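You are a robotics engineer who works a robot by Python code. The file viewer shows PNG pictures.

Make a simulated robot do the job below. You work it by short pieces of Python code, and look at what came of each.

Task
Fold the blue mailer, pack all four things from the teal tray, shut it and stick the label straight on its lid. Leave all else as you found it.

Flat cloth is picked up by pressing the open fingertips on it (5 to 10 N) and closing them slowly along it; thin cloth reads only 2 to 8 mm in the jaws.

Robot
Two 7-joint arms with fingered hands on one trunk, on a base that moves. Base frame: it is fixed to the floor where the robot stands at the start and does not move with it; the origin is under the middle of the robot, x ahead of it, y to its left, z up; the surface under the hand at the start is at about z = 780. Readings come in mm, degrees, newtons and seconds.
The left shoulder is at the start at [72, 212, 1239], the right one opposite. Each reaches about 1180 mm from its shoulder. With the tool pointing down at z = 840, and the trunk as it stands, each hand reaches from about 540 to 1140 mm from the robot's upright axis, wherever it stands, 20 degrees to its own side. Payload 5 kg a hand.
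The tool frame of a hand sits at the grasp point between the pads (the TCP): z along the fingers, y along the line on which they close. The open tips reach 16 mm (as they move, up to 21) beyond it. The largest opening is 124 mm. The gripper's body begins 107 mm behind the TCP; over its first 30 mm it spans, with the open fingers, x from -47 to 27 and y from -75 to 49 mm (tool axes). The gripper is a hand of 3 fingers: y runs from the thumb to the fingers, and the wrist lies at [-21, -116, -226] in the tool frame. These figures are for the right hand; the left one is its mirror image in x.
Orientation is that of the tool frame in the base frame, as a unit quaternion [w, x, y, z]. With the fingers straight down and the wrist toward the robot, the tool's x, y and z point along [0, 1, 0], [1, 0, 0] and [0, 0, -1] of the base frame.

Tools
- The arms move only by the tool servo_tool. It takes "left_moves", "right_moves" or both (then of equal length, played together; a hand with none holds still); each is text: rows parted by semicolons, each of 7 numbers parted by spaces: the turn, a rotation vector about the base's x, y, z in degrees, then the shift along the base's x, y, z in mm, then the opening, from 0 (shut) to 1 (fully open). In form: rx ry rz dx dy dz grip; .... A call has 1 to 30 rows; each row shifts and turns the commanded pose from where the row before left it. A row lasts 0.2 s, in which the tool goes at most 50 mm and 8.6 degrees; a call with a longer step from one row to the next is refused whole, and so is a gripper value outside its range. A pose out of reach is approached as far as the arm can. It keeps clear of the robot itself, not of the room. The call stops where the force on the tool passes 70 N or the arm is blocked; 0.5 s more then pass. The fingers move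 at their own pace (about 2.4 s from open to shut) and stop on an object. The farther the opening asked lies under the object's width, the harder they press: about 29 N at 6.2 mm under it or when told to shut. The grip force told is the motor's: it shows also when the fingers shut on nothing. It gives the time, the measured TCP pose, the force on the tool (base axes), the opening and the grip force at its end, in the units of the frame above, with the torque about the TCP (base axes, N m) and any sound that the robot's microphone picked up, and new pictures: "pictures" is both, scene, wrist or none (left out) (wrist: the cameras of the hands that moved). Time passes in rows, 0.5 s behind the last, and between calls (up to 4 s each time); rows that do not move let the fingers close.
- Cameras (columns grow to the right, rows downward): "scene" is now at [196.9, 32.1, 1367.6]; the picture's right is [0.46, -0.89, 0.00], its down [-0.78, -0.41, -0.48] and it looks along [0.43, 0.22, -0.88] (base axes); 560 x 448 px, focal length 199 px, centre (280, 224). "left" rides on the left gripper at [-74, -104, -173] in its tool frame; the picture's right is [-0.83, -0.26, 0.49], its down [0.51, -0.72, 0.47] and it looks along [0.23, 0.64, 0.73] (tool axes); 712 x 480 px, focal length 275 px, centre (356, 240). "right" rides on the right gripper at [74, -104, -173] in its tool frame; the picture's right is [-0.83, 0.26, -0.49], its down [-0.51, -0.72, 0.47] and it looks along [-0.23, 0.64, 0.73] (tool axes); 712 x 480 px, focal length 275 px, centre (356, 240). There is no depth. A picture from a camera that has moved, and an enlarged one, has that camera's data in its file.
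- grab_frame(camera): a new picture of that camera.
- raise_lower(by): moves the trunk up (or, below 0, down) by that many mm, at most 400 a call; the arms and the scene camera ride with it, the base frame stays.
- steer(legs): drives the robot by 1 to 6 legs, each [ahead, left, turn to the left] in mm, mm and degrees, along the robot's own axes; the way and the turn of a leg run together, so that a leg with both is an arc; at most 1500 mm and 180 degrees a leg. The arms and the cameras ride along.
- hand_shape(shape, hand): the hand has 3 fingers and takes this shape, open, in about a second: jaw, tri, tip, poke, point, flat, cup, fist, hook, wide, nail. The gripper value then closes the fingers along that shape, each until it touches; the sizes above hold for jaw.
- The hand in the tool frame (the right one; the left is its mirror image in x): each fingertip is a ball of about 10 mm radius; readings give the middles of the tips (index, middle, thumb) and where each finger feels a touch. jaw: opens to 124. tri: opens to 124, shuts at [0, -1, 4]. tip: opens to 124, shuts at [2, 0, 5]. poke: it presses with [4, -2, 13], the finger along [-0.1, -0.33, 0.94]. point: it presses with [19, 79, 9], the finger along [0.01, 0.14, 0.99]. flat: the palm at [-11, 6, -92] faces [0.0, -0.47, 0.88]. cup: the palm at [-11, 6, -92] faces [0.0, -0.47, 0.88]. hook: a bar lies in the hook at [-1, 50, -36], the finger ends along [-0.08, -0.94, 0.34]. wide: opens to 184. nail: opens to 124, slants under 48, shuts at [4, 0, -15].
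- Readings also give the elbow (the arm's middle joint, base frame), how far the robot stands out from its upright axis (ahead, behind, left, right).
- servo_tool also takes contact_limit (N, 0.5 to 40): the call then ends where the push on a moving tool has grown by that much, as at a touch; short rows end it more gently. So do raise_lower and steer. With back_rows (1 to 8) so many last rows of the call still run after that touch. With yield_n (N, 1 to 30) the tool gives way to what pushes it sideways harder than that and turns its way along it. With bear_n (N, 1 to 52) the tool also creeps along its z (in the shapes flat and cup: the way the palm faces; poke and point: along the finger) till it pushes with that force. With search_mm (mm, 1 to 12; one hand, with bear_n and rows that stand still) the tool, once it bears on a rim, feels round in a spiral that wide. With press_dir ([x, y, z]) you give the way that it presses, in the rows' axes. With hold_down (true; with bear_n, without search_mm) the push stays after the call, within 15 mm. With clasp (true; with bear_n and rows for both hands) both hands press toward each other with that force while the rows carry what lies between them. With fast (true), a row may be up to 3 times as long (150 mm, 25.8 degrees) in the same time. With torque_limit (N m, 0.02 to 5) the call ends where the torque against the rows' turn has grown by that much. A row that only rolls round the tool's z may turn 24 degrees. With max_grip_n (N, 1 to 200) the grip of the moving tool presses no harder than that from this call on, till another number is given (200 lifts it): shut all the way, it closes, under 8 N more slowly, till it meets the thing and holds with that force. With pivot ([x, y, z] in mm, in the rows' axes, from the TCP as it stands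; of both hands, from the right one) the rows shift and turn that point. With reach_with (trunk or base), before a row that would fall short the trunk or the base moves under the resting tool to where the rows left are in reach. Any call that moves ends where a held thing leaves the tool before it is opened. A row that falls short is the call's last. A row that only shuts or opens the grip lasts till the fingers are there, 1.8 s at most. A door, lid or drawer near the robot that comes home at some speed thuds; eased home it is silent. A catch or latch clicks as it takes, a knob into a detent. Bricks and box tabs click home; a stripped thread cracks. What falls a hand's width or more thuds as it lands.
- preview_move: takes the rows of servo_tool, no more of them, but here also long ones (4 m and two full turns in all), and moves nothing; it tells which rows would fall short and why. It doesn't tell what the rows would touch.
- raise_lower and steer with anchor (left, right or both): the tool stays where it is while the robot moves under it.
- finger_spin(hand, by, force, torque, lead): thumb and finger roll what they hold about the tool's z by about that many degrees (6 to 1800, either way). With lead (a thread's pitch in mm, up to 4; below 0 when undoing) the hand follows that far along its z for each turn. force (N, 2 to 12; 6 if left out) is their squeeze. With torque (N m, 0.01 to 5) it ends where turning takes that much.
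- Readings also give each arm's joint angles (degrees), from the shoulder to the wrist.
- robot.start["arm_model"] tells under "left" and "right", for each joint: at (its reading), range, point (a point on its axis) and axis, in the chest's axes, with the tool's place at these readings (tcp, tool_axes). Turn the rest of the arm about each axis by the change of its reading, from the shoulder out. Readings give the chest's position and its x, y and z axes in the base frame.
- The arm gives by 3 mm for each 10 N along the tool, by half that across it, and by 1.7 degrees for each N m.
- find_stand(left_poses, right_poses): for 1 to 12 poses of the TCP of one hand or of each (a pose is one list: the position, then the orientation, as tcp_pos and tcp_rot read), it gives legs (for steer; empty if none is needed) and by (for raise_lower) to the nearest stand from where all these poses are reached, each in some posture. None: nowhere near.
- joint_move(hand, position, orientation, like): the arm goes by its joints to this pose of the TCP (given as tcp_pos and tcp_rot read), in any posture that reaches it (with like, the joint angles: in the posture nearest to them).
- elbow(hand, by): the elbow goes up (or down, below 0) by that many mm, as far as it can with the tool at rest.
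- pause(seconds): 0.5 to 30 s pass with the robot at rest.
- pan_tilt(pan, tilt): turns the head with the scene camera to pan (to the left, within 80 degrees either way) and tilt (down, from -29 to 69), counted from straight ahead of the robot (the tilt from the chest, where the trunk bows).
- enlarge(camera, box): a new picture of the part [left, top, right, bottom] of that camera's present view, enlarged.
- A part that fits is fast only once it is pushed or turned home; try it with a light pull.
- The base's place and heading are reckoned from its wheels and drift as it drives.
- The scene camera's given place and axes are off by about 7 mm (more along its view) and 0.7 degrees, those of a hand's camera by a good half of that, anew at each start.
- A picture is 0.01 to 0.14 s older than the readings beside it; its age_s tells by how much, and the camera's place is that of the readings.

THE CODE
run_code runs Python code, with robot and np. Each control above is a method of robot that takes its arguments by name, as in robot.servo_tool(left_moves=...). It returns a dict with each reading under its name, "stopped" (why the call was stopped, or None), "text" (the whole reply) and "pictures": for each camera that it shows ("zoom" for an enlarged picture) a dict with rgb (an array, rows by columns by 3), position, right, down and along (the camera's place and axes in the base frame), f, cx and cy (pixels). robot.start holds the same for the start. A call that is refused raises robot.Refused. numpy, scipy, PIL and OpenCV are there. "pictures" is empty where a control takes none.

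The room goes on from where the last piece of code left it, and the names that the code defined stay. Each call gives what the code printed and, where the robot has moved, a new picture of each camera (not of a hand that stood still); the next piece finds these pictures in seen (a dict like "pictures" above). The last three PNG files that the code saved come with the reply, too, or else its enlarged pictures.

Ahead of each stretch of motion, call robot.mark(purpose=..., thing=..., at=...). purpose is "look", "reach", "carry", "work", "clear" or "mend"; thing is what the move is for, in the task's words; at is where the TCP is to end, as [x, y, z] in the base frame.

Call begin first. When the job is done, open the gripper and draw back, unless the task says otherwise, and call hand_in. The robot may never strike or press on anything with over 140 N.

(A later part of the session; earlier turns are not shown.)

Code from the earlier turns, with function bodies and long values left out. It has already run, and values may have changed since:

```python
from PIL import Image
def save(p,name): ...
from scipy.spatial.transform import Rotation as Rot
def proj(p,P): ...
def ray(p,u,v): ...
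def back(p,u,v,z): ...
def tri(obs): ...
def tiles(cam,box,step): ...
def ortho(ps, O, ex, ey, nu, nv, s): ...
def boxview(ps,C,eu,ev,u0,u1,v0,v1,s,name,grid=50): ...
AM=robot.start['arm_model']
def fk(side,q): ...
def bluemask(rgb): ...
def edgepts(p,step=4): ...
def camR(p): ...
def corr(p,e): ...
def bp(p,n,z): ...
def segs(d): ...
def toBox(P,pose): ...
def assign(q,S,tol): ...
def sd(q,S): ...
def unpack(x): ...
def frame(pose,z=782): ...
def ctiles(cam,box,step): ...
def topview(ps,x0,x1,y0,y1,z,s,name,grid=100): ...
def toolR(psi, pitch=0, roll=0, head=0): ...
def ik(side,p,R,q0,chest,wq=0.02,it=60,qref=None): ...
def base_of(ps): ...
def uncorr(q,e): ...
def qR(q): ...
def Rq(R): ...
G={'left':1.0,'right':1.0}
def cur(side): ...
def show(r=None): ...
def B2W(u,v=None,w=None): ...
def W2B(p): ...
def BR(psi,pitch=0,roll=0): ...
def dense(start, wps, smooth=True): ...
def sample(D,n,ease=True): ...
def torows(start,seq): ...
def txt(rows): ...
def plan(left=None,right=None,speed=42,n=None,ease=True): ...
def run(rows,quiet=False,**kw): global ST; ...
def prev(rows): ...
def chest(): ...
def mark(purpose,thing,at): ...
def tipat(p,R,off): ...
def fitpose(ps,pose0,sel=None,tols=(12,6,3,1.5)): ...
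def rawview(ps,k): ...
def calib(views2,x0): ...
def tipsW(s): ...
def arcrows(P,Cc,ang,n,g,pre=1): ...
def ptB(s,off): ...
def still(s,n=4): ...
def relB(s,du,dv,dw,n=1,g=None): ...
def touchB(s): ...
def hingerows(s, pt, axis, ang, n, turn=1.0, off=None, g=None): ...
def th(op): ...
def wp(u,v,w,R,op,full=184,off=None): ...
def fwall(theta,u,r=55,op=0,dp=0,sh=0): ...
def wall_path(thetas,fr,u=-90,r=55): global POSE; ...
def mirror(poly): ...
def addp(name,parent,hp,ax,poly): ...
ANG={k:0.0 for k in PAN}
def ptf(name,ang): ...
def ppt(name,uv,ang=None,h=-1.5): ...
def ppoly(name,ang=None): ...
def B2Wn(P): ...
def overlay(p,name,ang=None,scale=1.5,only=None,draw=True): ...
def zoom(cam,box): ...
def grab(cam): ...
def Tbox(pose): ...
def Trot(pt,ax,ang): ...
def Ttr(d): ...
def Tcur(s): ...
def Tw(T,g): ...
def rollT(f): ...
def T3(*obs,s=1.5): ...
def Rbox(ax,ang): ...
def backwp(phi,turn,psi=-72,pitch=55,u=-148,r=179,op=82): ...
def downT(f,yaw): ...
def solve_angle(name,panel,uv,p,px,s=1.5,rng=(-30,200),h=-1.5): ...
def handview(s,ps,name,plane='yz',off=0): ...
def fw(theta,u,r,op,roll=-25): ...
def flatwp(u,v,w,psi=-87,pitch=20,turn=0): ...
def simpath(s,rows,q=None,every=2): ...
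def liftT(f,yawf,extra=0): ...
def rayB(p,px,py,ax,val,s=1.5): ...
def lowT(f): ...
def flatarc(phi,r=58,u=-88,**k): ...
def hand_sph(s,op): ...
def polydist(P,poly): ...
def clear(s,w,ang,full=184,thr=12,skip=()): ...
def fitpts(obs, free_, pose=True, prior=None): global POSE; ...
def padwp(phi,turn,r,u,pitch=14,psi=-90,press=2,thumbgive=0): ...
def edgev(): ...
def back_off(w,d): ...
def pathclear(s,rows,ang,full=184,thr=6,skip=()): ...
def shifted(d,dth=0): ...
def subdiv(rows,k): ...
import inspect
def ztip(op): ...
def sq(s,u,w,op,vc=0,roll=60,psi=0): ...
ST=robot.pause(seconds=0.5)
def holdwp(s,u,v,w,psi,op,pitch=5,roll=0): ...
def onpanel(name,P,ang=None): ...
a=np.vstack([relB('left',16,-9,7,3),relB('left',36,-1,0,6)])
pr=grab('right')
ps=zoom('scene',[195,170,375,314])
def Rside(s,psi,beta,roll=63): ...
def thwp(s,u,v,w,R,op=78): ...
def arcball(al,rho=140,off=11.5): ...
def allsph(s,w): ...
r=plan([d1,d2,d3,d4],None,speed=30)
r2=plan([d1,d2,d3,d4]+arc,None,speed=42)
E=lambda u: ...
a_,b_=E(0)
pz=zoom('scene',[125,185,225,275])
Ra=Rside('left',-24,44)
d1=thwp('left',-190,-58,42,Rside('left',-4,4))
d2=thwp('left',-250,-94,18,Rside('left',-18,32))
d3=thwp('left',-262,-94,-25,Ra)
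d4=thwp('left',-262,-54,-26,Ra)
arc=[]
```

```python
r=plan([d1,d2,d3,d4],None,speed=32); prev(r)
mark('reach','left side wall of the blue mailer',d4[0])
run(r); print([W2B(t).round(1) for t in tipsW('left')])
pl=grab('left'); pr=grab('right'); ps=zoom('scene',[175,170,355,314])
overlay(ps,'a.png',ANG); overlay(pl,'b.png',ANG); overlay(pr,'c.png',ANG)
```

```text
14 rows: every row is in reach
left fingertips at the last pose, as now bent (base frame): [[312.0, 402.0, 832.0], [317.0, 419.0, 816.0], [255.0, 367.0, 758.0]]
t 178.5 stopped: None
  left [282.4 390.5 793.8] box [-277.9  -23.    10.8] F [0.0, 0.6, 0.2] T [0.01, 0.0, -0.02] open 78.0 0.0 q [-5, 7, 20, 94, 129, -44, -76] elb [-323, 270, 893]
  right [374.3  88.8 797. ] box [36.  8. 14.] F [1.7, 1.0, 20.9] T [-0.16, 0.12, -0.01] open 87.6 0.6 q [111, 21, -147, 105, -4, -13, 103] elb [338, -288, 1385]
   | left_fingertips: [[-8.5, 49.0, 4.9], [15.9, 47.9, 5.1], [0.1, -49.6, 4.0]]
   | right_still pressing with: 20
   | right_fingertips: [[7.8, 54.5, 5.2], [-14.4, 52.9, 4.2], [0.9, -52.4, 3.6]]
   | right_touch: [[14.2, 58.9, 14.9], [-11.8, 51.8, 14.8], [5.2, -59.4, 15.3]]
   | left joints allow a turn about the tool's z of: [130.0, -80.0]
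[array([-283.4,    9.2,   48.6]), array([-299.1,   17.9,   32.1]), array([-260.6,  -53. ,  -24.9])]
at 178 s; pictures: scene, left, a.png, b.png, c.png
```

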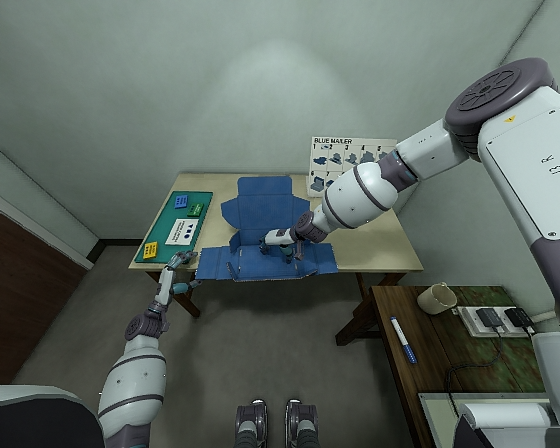

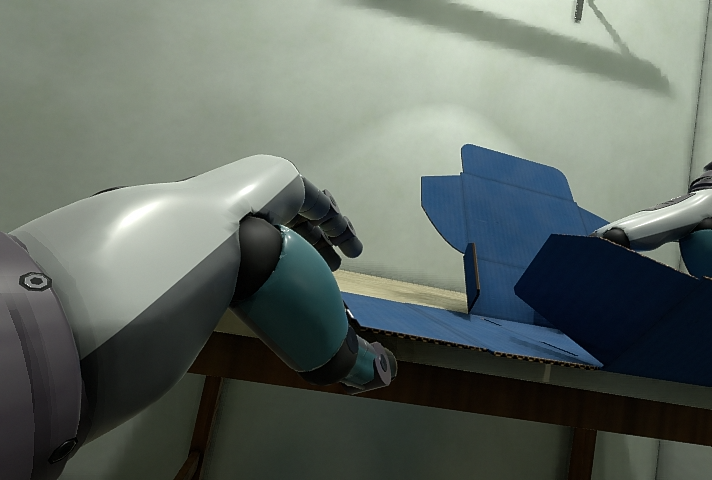

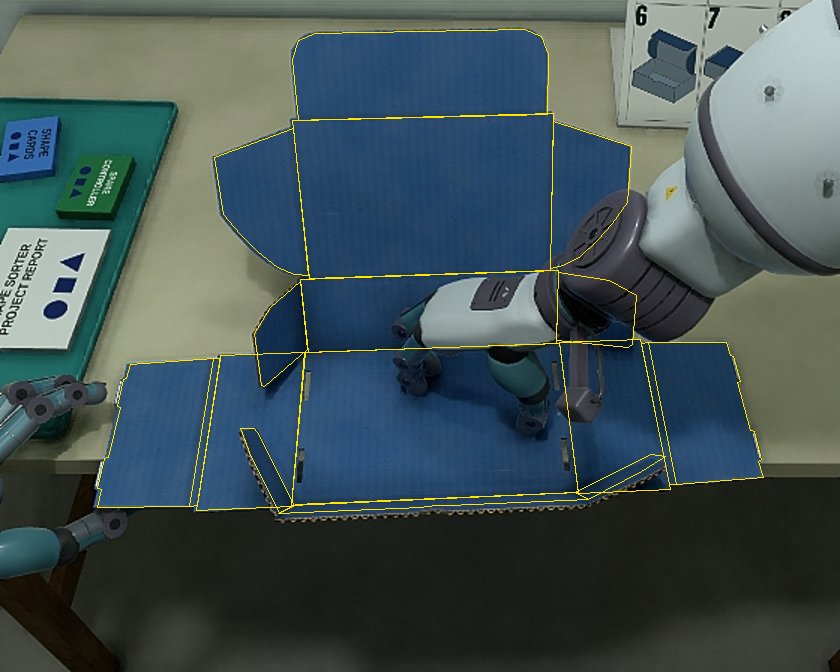

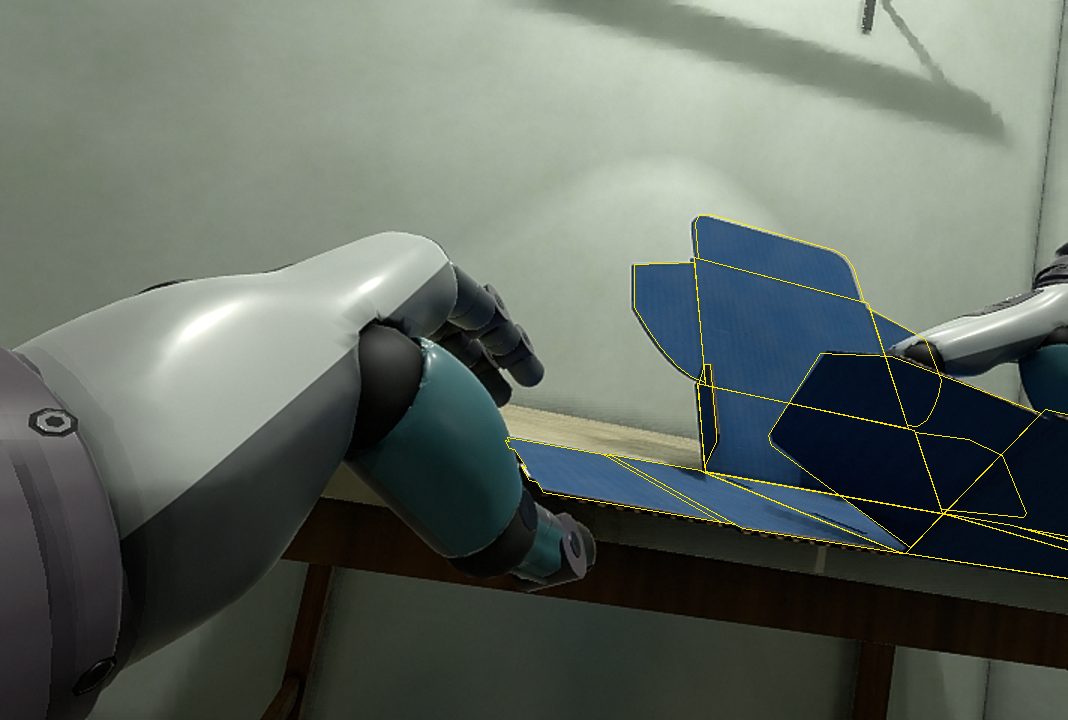

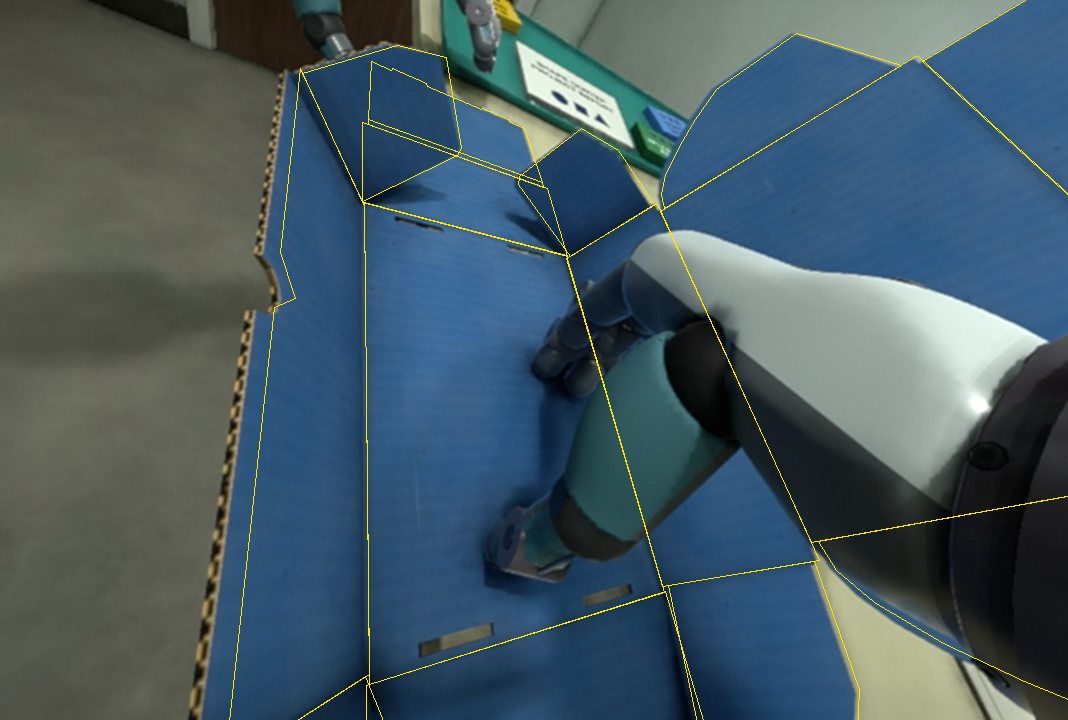

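```python
ANG['F']=56
r=plan(arc,None,speed=22); print(len(r['left']))
mark('work','left side wall of the blue mailer',arc[-1][0])
run(r); touchB('left'); print([W2B(t).round(1) for t in tipsW('left')])
pl=grab('left'); pr=grab('right'); ps=zoom('scene',[175,170,355,314])
A=dict(ANG,oL=90,eFL=90,eBL=90)
overlay(ps,'a.png',A); overlay(pl,'b.png',A); overlay(pr,'c.png',A)
```

```text
17
t 182.2 stopped: None
  left [330.4 276.  932.5] box [-156.2    1.6  149.5] F [-0.5, 1.7, 0.2] T [0.03, -0.02, -0.04] open 76.4 0.1 q [11, 62, -36, 125, 148, 27, -31] elb [-243, 628, 1111]
  right [374.3  88.8 797. ] box [36.  8. 14.] F [0.4, 1.0, 19.5] T [-0.14, 0.11, 0.01] open 87.5 0.6 q [111, 21, -147, 105, -4, -13, 103] elb [338, -288, 1385]
   | left_fingertips: [[-8.5, 49.0, 4.9], [15.9, 47.9, 5.1], [0.0, -50.6, 3.0]]
   | left_touch: [-, -, [-5.6, -56.3, 15.6]]
   | right_still pressing with: 20
   | right_fingertips: [[7.8, 54.5, 5.2], [-14.4, 52.9, 4.2], [0.9, -52.4, 3.6]]
   | right_touch: [[13.2, 59.0, 14.7], [-11.8, 52.0, 15.2], [4.8, -59.9, 14.8]]
   | left joints allow a turn about the tool's z of: [210.0, -20.0]
left touch [None, None, [-5.6, -56.3, 15.6]]
   -> [-118.6  -42.3  139.3]
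[array([-168.1,   48.6,  161.8]), array([-179. ,   46. ,  140.1]), array([-133.4,  -42.8,  140.9])]
at 182 s; pictures: scene, left, a.png, b.png, c.png
```

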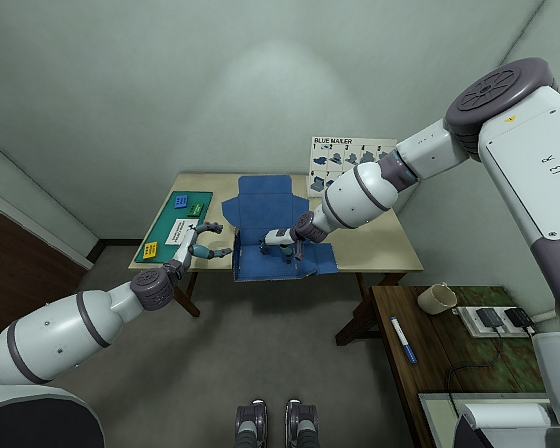

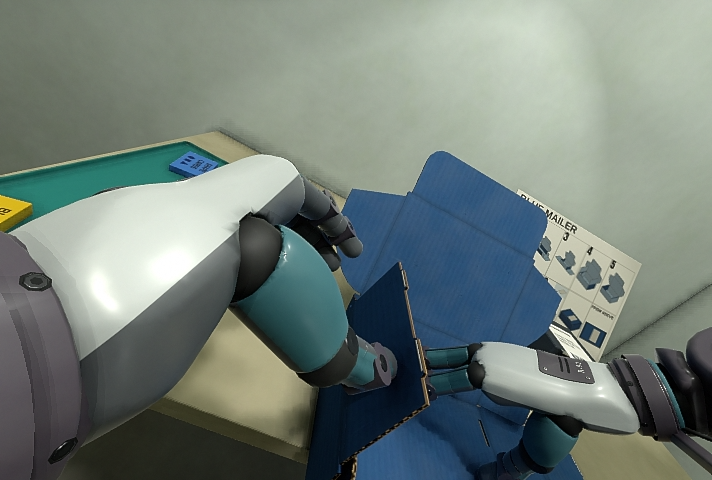

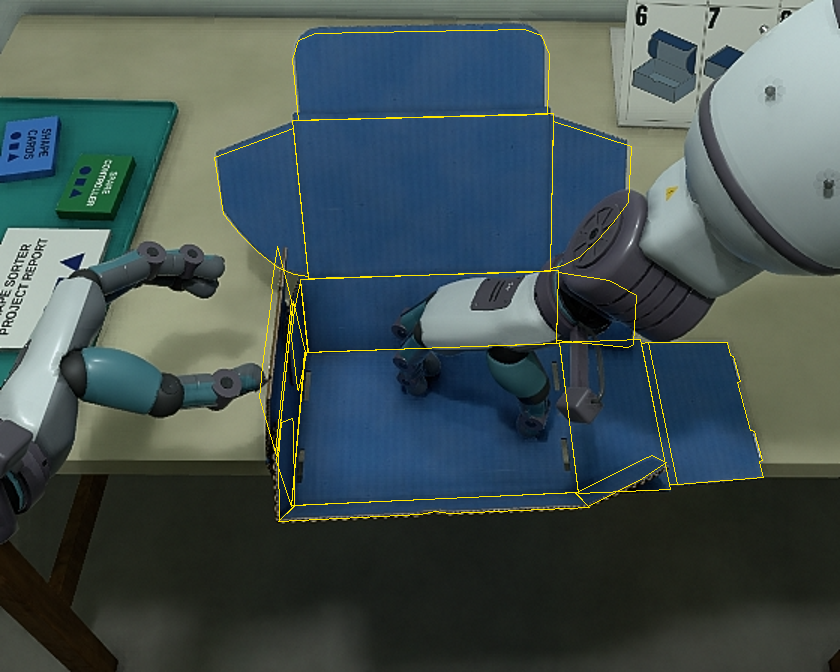

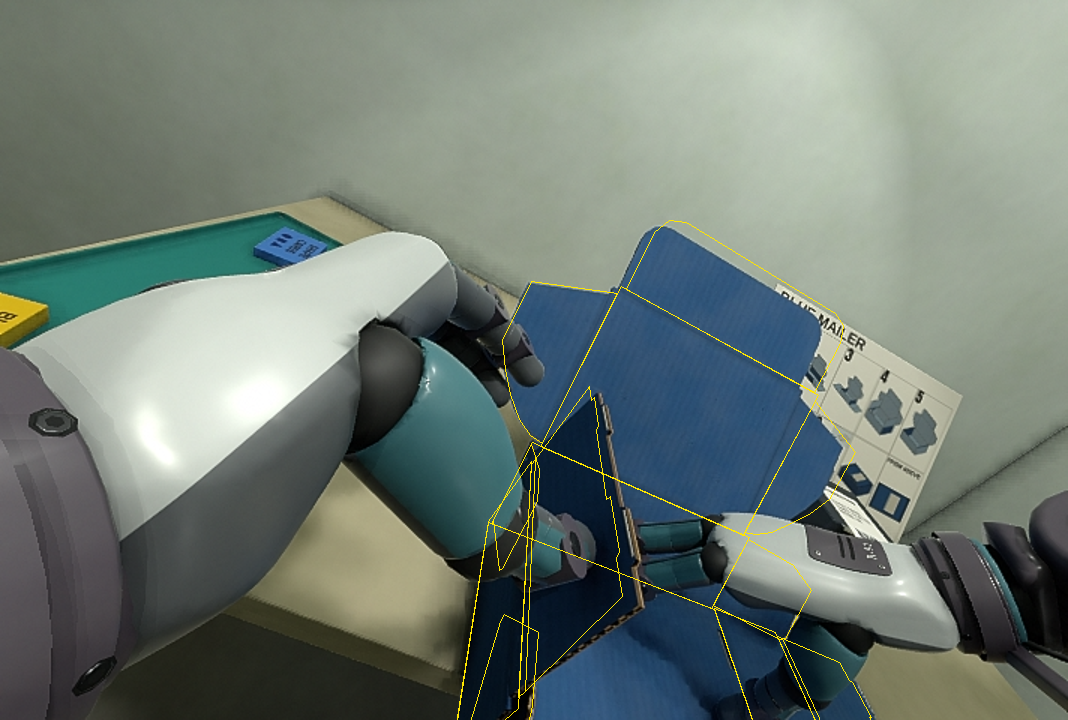

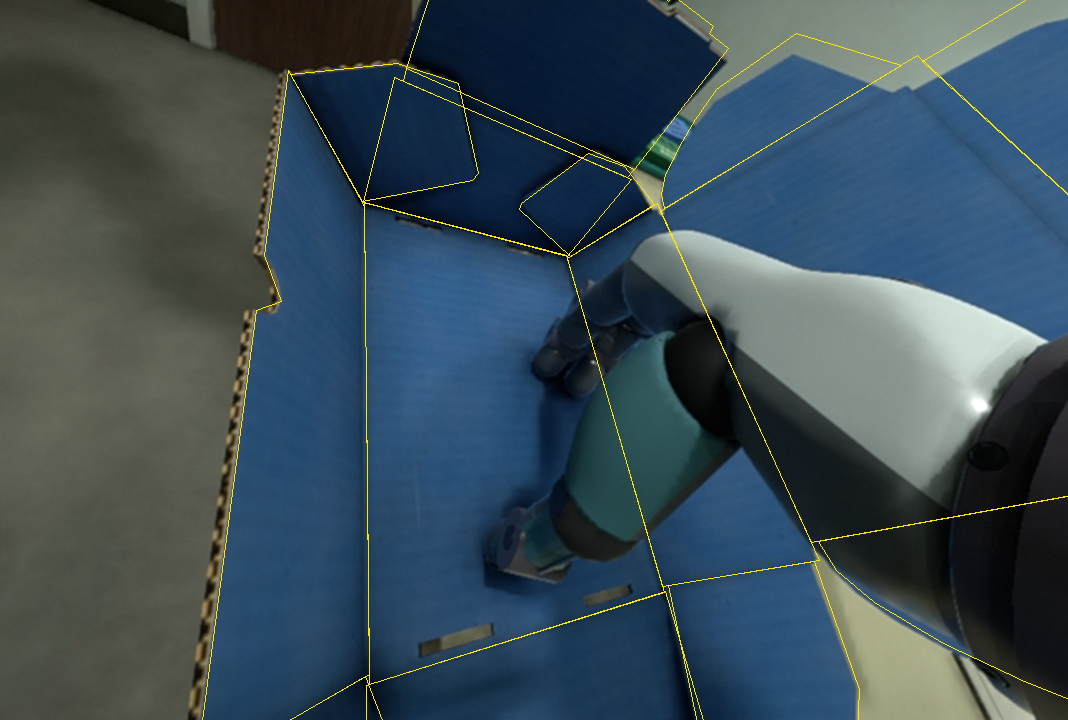

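```python
R=arc[-1][1]
pc=[thwp('left',-114,-40,140,R),thwp('left',-99,-40,136,R),thwp('left',-84,-40,129,R),thwp('left',-72,-40,117,R)]
for w_ in pc: pass
r=plan(pc,None,speed=11); print(len(r['left']))
mark('work','left side wall of the blue mailer',pc[-1][0])
run(r,contact_limit=7); touchB('left'); print([W2B(t).round(1) for t in tipsW('left')])
pl=grab('left'); pr=grab('right'); ps=zoom('scene',[175,170,355,314])
A=dict(ANG,oL=93,sL=28,iL=28,eFL=100,eBL=100)
overlay(ps,'a.png',A,only=['base','oL','iL','F','B']); overlay(pl,'b.png',A,only=['oL','iL']); overlay(pr,'c.png',A,only=['oL','iL','F','B'])
```

```text
8
t 185.3 stopped: None
  left [343.3 214.3 909.2] box [-93.2   2.2 126.2] F [-0.9, 1.0, 2.8] T [-0.08, 0.11, -0.08] open 78.7 0.0 q [15, 55, -42, 123, 149, 30, -36] elb [-217, 592, 1058]
  right [374.3  88.7 797. ] box [36.1  8.  14. ] F [0.7, 0.2, 20.1] T [-0.13, 0.09, 0.02] open 87.6 0.0 q [111, 21, -147, 105, -4, -13, 103] elb [334, -282, 1383]
   | left_fingertips: [[-8.5, 49.0, 4.9], [15.9, 47.9, 5.1], [-1.2, -49.6, 4.1]]
   | left_touch: [-, -, [6.7, -55.2, 14.7]]
   | right_still pressing with: 20
   | right_fingertips: [[7.8, 54.5, 5.2], [-14.4, 52.9, 4.2], [0.9, -52.4, 3.6]]
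   | right_touch: [[14.3, 59.5, 15.3], [-11.8, 52.2, 15.5], [4.7, -60.0, 15.3]]
   | left joints allow a turn about the tool's z of: [30.0, -20.0]
left touch [None, None, [6.7, -55.2, 14.7]]
   -> [-62.4 -42.2 106.3]
[array([-105.1,   49.3,  138.1]), array([-115.7,   46.6,  116.3]), array([-69.4, -40.9, 118.8])]
at 185 s; pictures: scene, left, a.png, b.png, c.png
```

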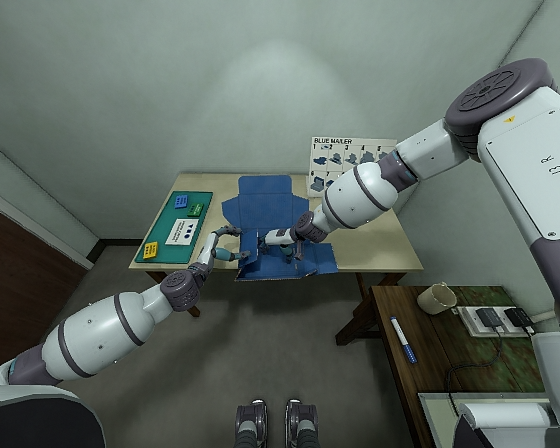

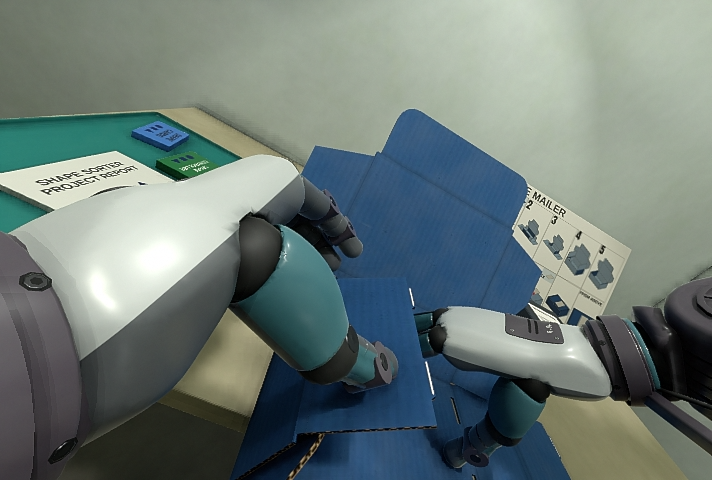

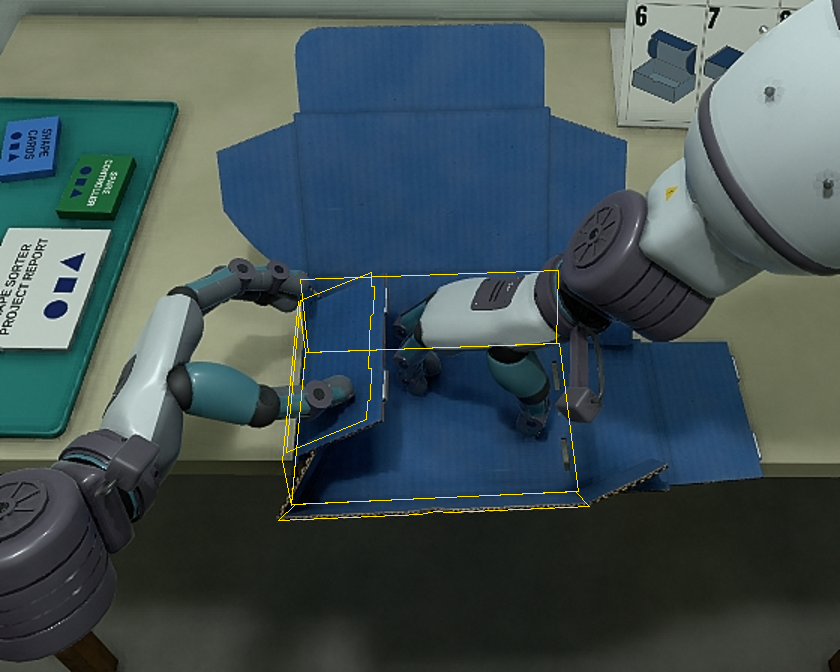

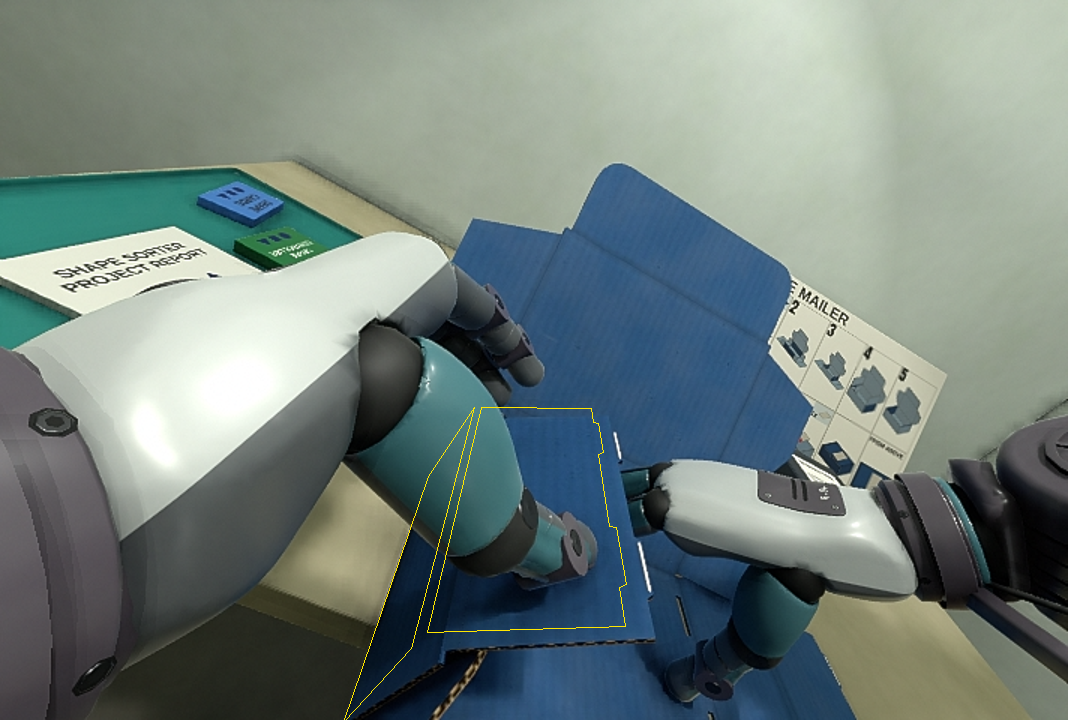

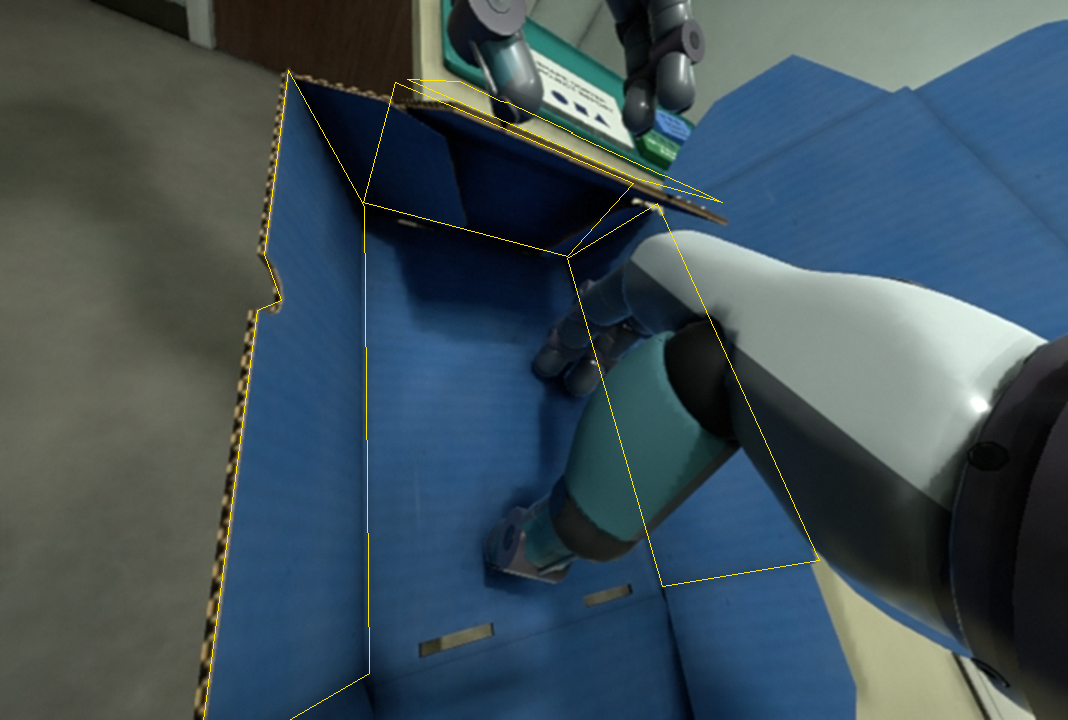

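```python
A=dict(ANG,oL=50,sL=14,iL=14,eFL=66,eBL=66,B=63)
p,R=cur('left')
Rh=holdwp('left',0,0,0,55,90,pitch=0.5)[1]
def Rmix(R1,R2,t): return Rot.from_rotvec(Rot.from_matrix(R2@R1.T).as_rotvec()*t).as_matrix()@R1
e1=thwp('left',-84,-40,150,Rmix(R,Rh,0.1),80); e2=thwp('left',-100,-38,182,Rmix(R,Rh,0.42),84)
e3=holdwp('left',-45,8,125,55,90,pitch=0.5); e4=holdwp('left',-36,8,17,55,90,pitch=0.5)
rl=plan([e1,e2,e3,e4],None,speed=42); pathclear('left',rl['left'],A,thr=10,skip=('base',)); prev(rl); simpath('left',rl['left'],every=3)
f1=holdwp('right',60,6,105,55,100,pitch=0.5); f2=(B2W(175,-5,130),BR(22,0,38),130/184); f3=sq('right',218,60,166,vc=5,roll=62); f4=sq('right',208,31,166,vc=5,roll=63); f5=sq('right',168,29,166,vc=5,roll=63)
rr=plan(None,[f1,f2,f3,f4,f5],speed=42); pathclear('right',rr['right'],A,thr=8,skip=('base',)); prev(rr); simpath('right',rr['right'],every=4)
```

```text
17 rows: left hand would fall short: row 11, 12, 13 (row 11: joint 3, 5 at its end (1 is at the shoulder); short by 10.0 mm and 8.0 degrees; another posture of the arm reaches the last pose; with reach_with the robot looks for a place from which the rows are in reach)
left fingertips at the last pose, as now bent (base frame): [[391.0, 120.0, 799.0], [406.0, 138.0, 799.0], [324.0, 193.0, 799.0]]
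0 [21, 59, -47, 124, 152, 31, -38] 0.0 elb [-197, 615, 1089] wr [125, 326, 997]
3 [60, 70, -82, 127, 164, 27, -48] 0.0 elb [-116, 668, 1218] wr [163, 356, 1072]
6 [110, 62, -133, 125, 164, 22, -47] 0.0 elb [-15, 658, 1358] wr [205, 357, 1119]
9 [123, 47, -147, 122, 164, 19, -51] 14.7 elb [78, 596, 1441] wr [249, 323, 1137]
12 [130, 31, -147, 120, 164, 17, -56] 126.1 elb [155, 496, 1513] wr [296, 228, 1189]
15 [118, 27, -147, 112, 164, 19, -62] 95.8 elb [198, 473, 1431] wr [306, 220, 1084]
16 [115, 27, -147, 111, 164, 19, -63] 82.3 elb [201, 473, 1410] wr [306, 224, 1059]
  row 15 [(6, 'Idip', 'eBR')]
  row 16 [(-2, 'Tip', 'eFR'), (1, 'Idip', 'eBR'), (3, 'Ipip', 'eBR'), (3, 'Ttip', 'eFR')]
17 rows: every row is in reach
right fingertips at the last pose, as now bent (base frame): [[446.0, -15.0, 805.0], [447.0, -26.0, 785.0], [342.0, -40.0, 798.0]]
0 [114, 22, -147, 107, -1, -13, 102] 0.1 elb [332, -295, 1404] wr [356, -34, 1047]
4 [119, 36, -145, 113, 12, -8, 99] 0.0 elb [292, -405, 1435] wr [366, -113, 1110]
8 [114, 51, -141, 111, 17, 3, 107] 0.0 elb [232, -510, 1386] wr [378, -220, 1085]
12 [81, 63, -111, 104, 35, 10, 93] 0.1 elb [145, -578, 1246] wr [350, -293, 975]
16 [57, 58, -90, 99, 50, 12, 78] 0.0 elb [117, -556, 1147] wr [323, -260, 890]
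at 185 s; pictures: scene
```

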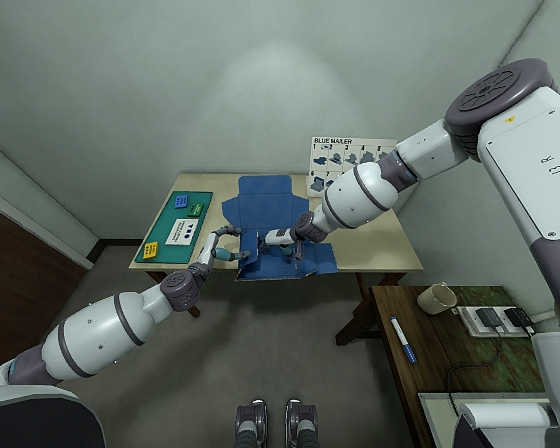

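```python
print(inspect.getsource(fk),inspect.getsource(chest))
def fkW(s,q):
    cp,cR=chest(); p,R,pts,axs=fk(s,q); return cp+cR@p,cR@R,pts@cR.T+cp
def postures(s,w,n=60,seed=0):
    rng=np.random.default_rng(seed); rg=np.array(AM[s]['range']); out=[]
    for i in range(n):
        q0=np.array([rng.uniform(0,60),rng.uniform(15,60),rng.uniform(-70,10),100,rng.uniform(-150,150),rng.uniform(-80,80),rng.uniform(-150,150)])
        q,e,pts=ik(s,w[0],w[1],q0,chest())
        if e<1: out.append((q,pts[3]))
    return out
for q,el in sorted(postures('left',e3,40),key=lambda x:(np.sign(x[0][5]),x[1][2])): print(q.round().astype(int).tolist(),el.round().tolist())
```

```text
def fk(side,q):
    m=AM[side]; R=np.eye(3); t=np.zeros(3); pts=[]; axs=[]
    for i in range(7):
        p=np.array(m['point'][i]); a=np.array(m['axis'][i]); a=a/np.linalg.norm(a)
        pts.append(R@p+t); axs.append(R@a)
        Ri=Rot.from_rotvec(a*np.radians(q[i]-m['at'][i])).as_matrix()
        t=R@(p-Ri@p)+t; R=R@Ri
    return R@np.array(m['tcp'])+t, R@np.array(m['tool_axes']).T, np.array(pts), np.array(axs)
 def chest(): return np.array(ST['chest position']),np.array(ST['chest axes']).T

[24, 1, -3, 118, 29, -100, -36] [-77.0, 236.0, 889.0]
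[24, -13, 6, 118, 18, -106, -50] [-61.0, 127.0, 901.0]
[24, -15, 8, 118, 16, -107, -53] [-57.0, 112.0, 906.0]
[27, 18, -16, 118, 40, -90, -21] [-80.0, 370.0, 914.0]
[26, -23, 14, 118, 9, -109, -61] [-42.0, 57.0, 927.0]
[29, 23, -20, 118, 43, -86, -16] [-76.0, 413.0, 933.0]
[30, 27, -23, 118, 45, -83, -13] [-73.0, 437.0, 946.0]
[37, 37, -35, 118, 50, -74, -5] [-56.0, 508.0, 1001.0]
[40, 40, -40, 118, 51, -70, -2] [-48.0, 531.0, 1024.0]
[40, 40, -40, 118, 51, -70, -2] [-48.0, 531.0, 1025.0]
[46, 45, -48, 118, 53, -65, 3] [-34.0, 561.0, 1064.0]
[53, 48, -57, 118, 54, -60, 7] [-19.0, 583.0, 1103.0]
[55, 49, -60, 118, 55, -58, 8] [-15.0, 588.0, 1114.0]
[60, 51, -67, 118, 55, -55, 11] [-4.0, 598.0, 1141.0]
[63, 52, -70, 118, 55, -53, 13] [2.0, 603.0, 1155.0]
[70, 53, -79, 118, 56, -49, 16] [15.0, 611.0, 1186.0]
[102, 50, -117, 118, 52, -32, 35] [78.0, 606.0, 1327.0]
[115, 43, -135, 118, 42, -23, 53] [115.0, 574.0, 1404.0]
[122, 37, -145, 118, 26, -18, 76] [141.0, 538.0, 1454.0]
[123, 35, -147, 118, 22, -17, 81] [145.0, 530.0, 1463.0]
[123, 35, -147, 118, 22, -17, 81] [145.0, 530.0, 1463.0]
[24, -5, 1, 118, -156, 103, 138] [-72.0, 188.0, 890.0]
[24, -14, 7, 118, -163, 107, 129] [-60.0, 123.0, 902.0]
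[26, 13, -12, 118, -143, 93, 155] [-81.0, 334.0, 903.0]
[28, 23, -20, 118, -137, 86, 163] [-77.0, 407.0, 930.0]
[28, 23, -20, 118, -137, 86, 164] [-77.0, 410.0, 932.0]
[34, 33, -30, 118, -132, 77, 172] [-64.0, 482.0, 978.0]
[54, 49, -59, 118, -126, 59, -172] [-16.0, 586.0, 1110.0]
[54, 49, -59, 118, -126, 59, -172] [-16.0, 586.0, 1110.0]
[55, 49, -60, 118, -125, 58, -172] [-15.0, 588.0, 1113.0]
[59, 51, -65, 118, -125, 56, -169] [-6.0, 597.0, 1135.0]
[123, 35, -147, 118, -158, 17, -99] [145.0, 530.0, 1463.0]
at 185 s; pictures: none, as the robot has not moved
```

```python
p,R=cur('left')
e1=thwp('left',-88,-40,150,R,80); e2=thwp('left',-112,-42,190,R,84)
qa,err,_=ik('left',e2[0],e2[1],np.array(ST['left_joint angles']),chest()); print(qa.round(),err)
for wh,like in ((150,[45,45,-48,118,53,-65,3]),(150,[60,51,-67,118,55,-55,11])):
    e3=holdwp('left',-60,5,wh,55,90,pitch=0.5)
    qb,err,_=ik('left',e3[0],e3[1],np.array(like,float),chest()); print(qb.round(),err)
    for t in np.linspace(0,1,9):
        P,Rr,pts=fkW('left',qa+(qb-qa)*t); print(round(t,2),W2B(P).round(),W2B(P+Rr@[0,-52,4]).round(),W2B(P+Rr@[0,52,4]).round(),clear('left',(P,Rr,84/184),A,thr=25)[:3])
```

```text
[ 20.  66. -43. 130. 154.  33. -31.] 0.10561641947352941
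[ 47.  47. -46. 120.  56. -66.   3.] 0.003215030898620572
0.0 [-136.    4.  199.] [-112.  -42.  190.] [-154.   53.  204.] []
0.12 [-83.  -3. 244.] [-69. -50. 227.] [-90.  47. 258.] []
0.25 [-37. -25. 269.] [-34. -71. 245.] [-33.  23. 290.] []
0.38 [ -4. -50. 271.] [-13. -93. 242.] [ 13.  -8. 297.] []
0.5 [ 15. -69. 254.] [  -5. -106.  224.] [ 42. -33. 279.] []
0.62 [ 18. -74. 224.] [ -12. -106.  196.] [ 54. -44. 246.] []
0.75 [  6. -62. 191.] [-33. -90. 170.] [ 48. -35. 206.] []
0.88 [-22. -34. 166.] [-64. -61. 152.] [ 23.  -7. 171.] []
1.0 [-60.   5. 155.] [-103.  -25.  151.] [-17.  35. 151.] []
[ 62.  53. -66. 120.  58. -56.  11.] 0.00300760443335745
0.0 [-136.    4.  199.] [-112.  -42.  190.] [-154.   53.  204.] []
0.12 [-84.  -2. 240.] [-70. -49. 224.] [-92.  48. 253.] []
0.25 [-39. -22. 263.] [-36. -69. 241.] [-35.  26. 283.] []
0.38 [ -5. -47. 266.] [-13. -91. 239.] [ 10.  -3. 289.] []
0.5 [ 15. -67. 250.] [  -5. -106.  222.] [ 41. -29. 273.] []
0.62 [ 18. -75. 221.] [ -12. -109.  196.] [ 54. -42. 241.] []
0.75 [  6. -65. 190.] [-32. -95. 170.] [ 47. -37. 203.] []
0.88 [-22. -38. 165.] [-64. -66. 152.] [ 22. -10. 169.] []
1.0 [-60.   5. 155.] [-103.  -25.  151.] [-17.  35. 151.] []
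at 185 s; pictures: none, as the robot has not moved
```

```python
e1=thwp('left',-92,-40,146,R,84); e2=thwp('left',-128,-42,178,R,90)
mark('clear','left side wall of the blue mailer',e2[0])
run(plan([e1,e2],None,speed=20),quiet=True); print(ST['stopped'],ST['left_joint angles'])
G['right']=90/184
f3=sq('right',220,62,166,vc=5,roll=62); f4=sq('right',212,33,166,vc=5,roll=63)
rr=plan(None,[f1,f2,f3,f4],speed=42); rr['right'][2:,6]=166/184
mark('reach','right ears of the blue mailer',f4[0])
run(rr)
pl=grab('left'); pr=grab('right'); ps=zoom('scene',[185,170,365,314])
overlay(ps,'a.png',A); overlay(pr,'c.png',A)
```

```text
None [14.3, 65.0, -37.4, 127.6, 153.4, 29.0, -32.0]
t 190.8 stopped: None
  left [338.  272.7 968.8] box [-151.5    8.5  185.8] F [0.2, 0.4, 0.2] T [0.04, 0.01, -0.01] open 87.9 0.1 q [15, 65, -38, 128, 154, 29, -32] elb [-228, 639, 1134]
  right [403.3 -75.3 802.7] box [202.6   4.3  19.7] F [0.0, 0.0, -0.3] T [0.03, 0.02, 0.01] open 166.1 0.1 q [64, 60, -99, 96, 48, 18, 83] elb [129, -567, 1179]
   | left_fingertips: [[-7.7, 54.2, 5.5], [15.9, 54.5, 5.5], [-0.4, -56.6, 3.2]]
   | right_fingertips: [[8.0, 92.7, -9.7], [-16.6, 93.4, -9.0], [0.0, -94.5, -9.4]]
   | right joints allow a turn about the tool's z of: [200.0, -360.0]
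at 191 s; pictures: scene, right, left, a.png, c.png
```

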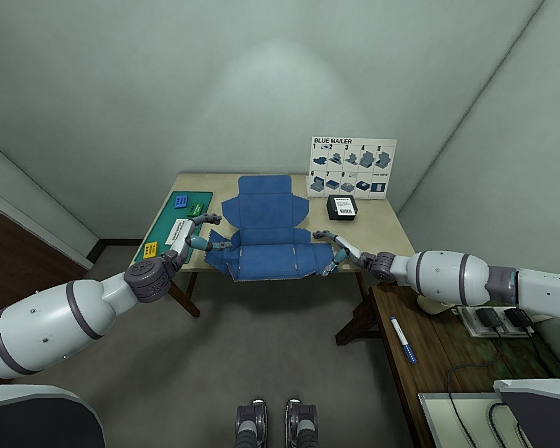

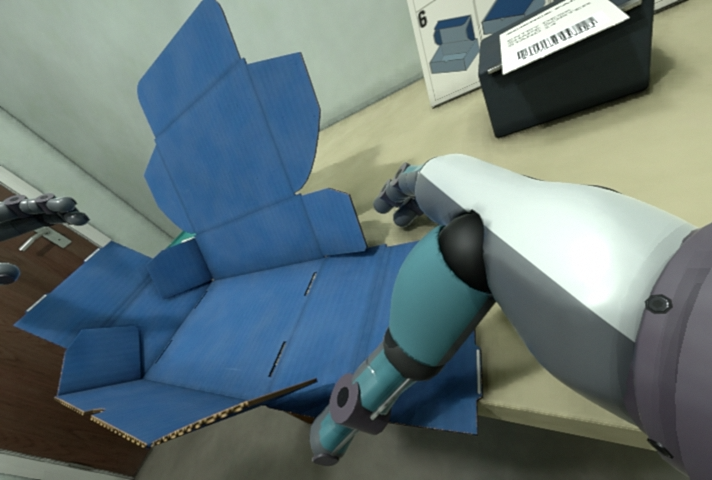

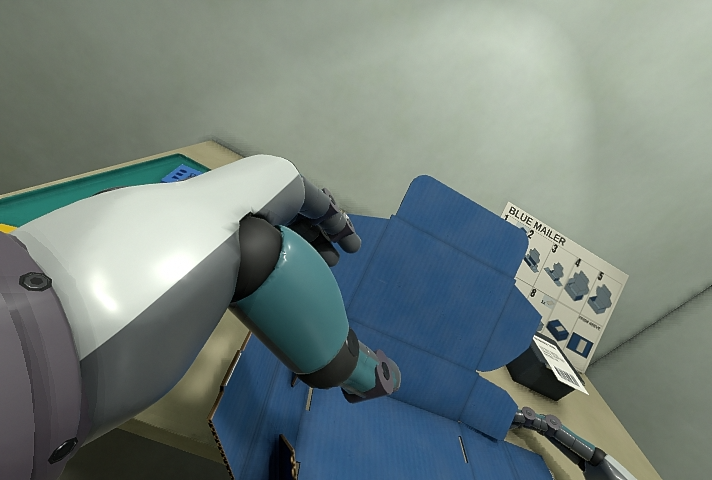

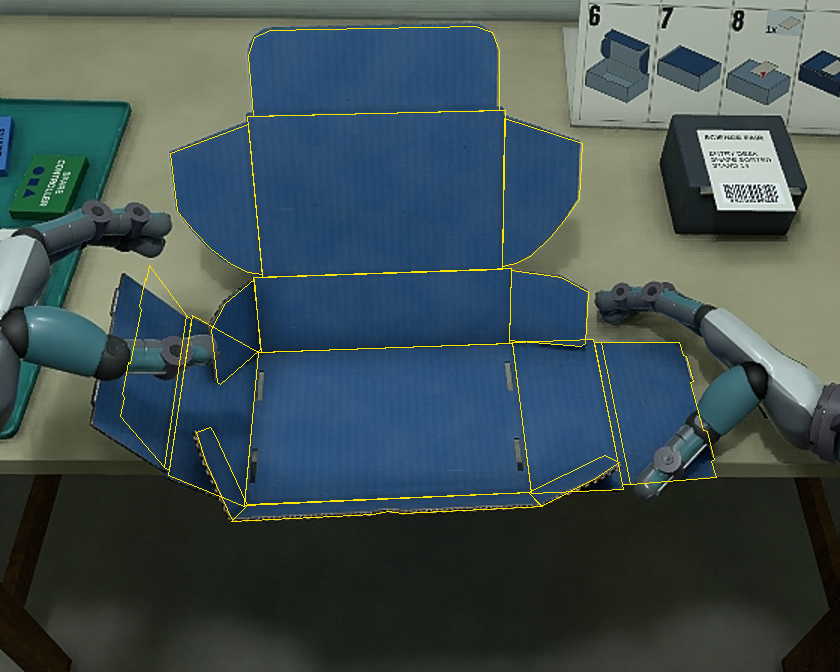

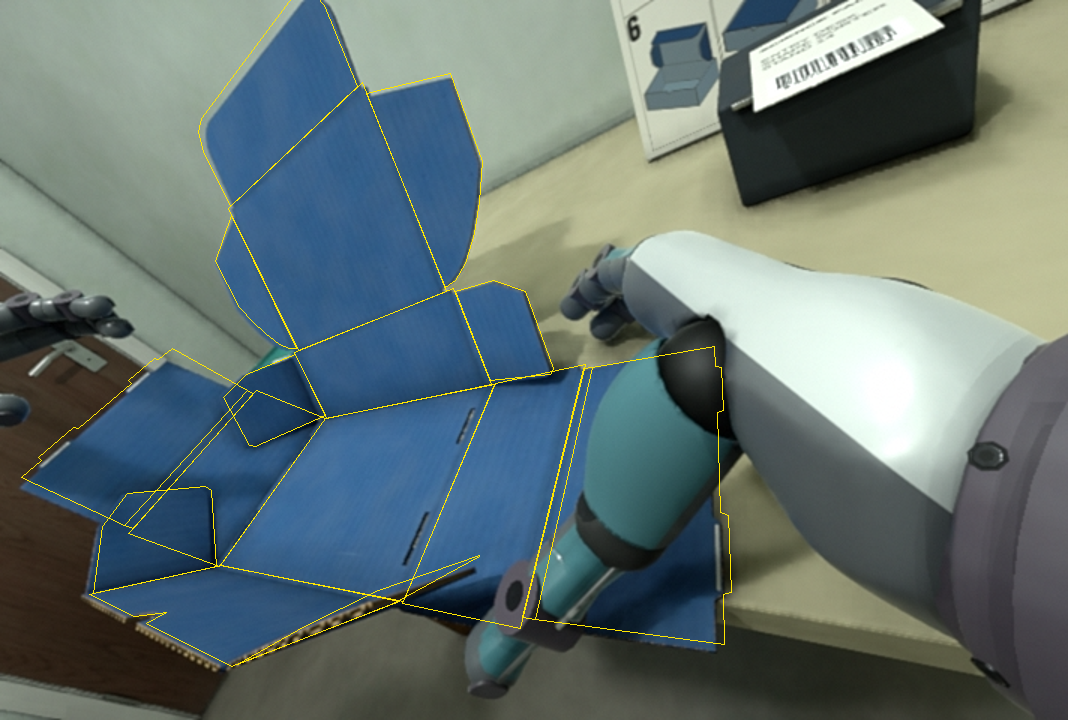

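```python
ANG.update(oL=47,sL=7,iL=7,eFL=66,eBL=66,B=63,F=56)
def quat(R): q=Rot.from_matrix(R).as_quat(); return [float(q[3]),float(q[0]),float(q[1]),float(q[2])]
e3=holdwp('left',-48,8,125,55,90,pitch=0.5); e4=holdwp('left',-36,8,16,55,90,pitch=0.5)
qa=np.array(ST['left_joint angles']); qb,err,_=ik('left',e3[0],e3[1],np.array([47,47,-46,120,56,-66,3.]),chest())
ok=True
for t in np.linspace(0,1,13):
    P,Rr,pts=fkW('left',qa+(qb-qa)*t); c=clear('left',(P,Rr,90/184),ANG,thr=20); ok&=not c
    if c: print(t,c)
if ok:
    mark('reach','base of the blue mailer',e4[0])
    ST=robot.joint_move(hand='left',position=e3[0].tolist(),orientation=quat(e3[1]),like=qb.tolist()); show()
    f5=sq('right',171,29,166,vc=4,roll=63)
    run(plan([e4],[f5],speed=24),quiet=True)
    mark('work','base of the blue mailer',e4[0]-[0,0,5])
    run(still('left',7),bear_n=20,hold_down=True,press_dir=[0,0,-1]); touchB('left')
    print([W2B(t).round(1) for t in tipsW('right')])
    ps=zoom('scene',[185,170,365,314]); overlay(ps,'a.png',ANG)
```

```text
t 194.9 stopped: None
  left [357.6 170.9 913.7] box [-47.8   7.7 130.7] F [-0.5, 0.5, 0.1] T [-0.01, -0.02, -0.03] open 87.9 0.1 q [45, 45, -48, 118, 53, -65, 3] elb [-37, 562, 1064]
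  right [403.6 -75.  802.6] box [202.3   4.6  19.6] F [0.7, -0.4, -0.2] T [0.03, -0.02, -0.01] open 166.1 0.1 q [64, 60, -99, 96, 48, 18, 83] elb [130, -567, 1178]
   | left_fingertips: [[-7.9, 55.1, 5.2], [15.9, 54.5, 5.5], [-0.4, -56.6, 3.2]]
   | right_fingertips: [[8.0, 92.7, -9.7], [-16.6, 93.4, -9.0], [0.0, -94.5, -9.4]]
t 198.4 stopped: None
  left [359.6 159.8 797.5] box [-36.5   7.5  14.5] F [-1.8, 1.4, 20.5] T [0.17, 0.08, 0.06] open 88.9 0.0 q [40, 41, -51, 110, 46, -56, -2] elb [-55, 532, 1022]
  right [394.  -35.2 808. ] box [161.4   3.   25. ] F [0.0, 0.0, 0.3] T [0.0, 0.04, 0.02] open 166.1 0.1 q [58, 58, -92, 99, 52, 12, 76] elb [122, -559, 1152]
   | left_mean force: [-0.13, 0.85, 16.09]
   | left_still pressing with: 20
   | left_fingertips: [[-7.9, 55.1, 5.2], [15.8, 54.4, 3.8], [-0.4, -56.6, 3.2]]
   | left_touch: [-, [10.2, 54.8, 16.0], [-4.7, -64.6, 15.6]]
   | right_mean force: [0.06, -0.13, -0.14]
   | right_fingertips: [[8.0, 92.7, -9.7], [-16.6, 93.4, -9.0], [0.7, -93.6, -11.7]]
   | left joints allow a turn about the tool's z of: [190.0, -150.0]
left touch [None, [10.2, 54.8, 16.0], [-4.7, -64.6, 15.6]]
   -> [ 2.4 47.6 -1.1]
   -> [-86.7 -33.3  -1.5]
[array([166.6,  95.7,  36.4]), array([177.2,  96.4,  14.2]), array([171.3, -90.6,  31.1])]
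at 198 s; pictures: scene, right, left, a.png
```

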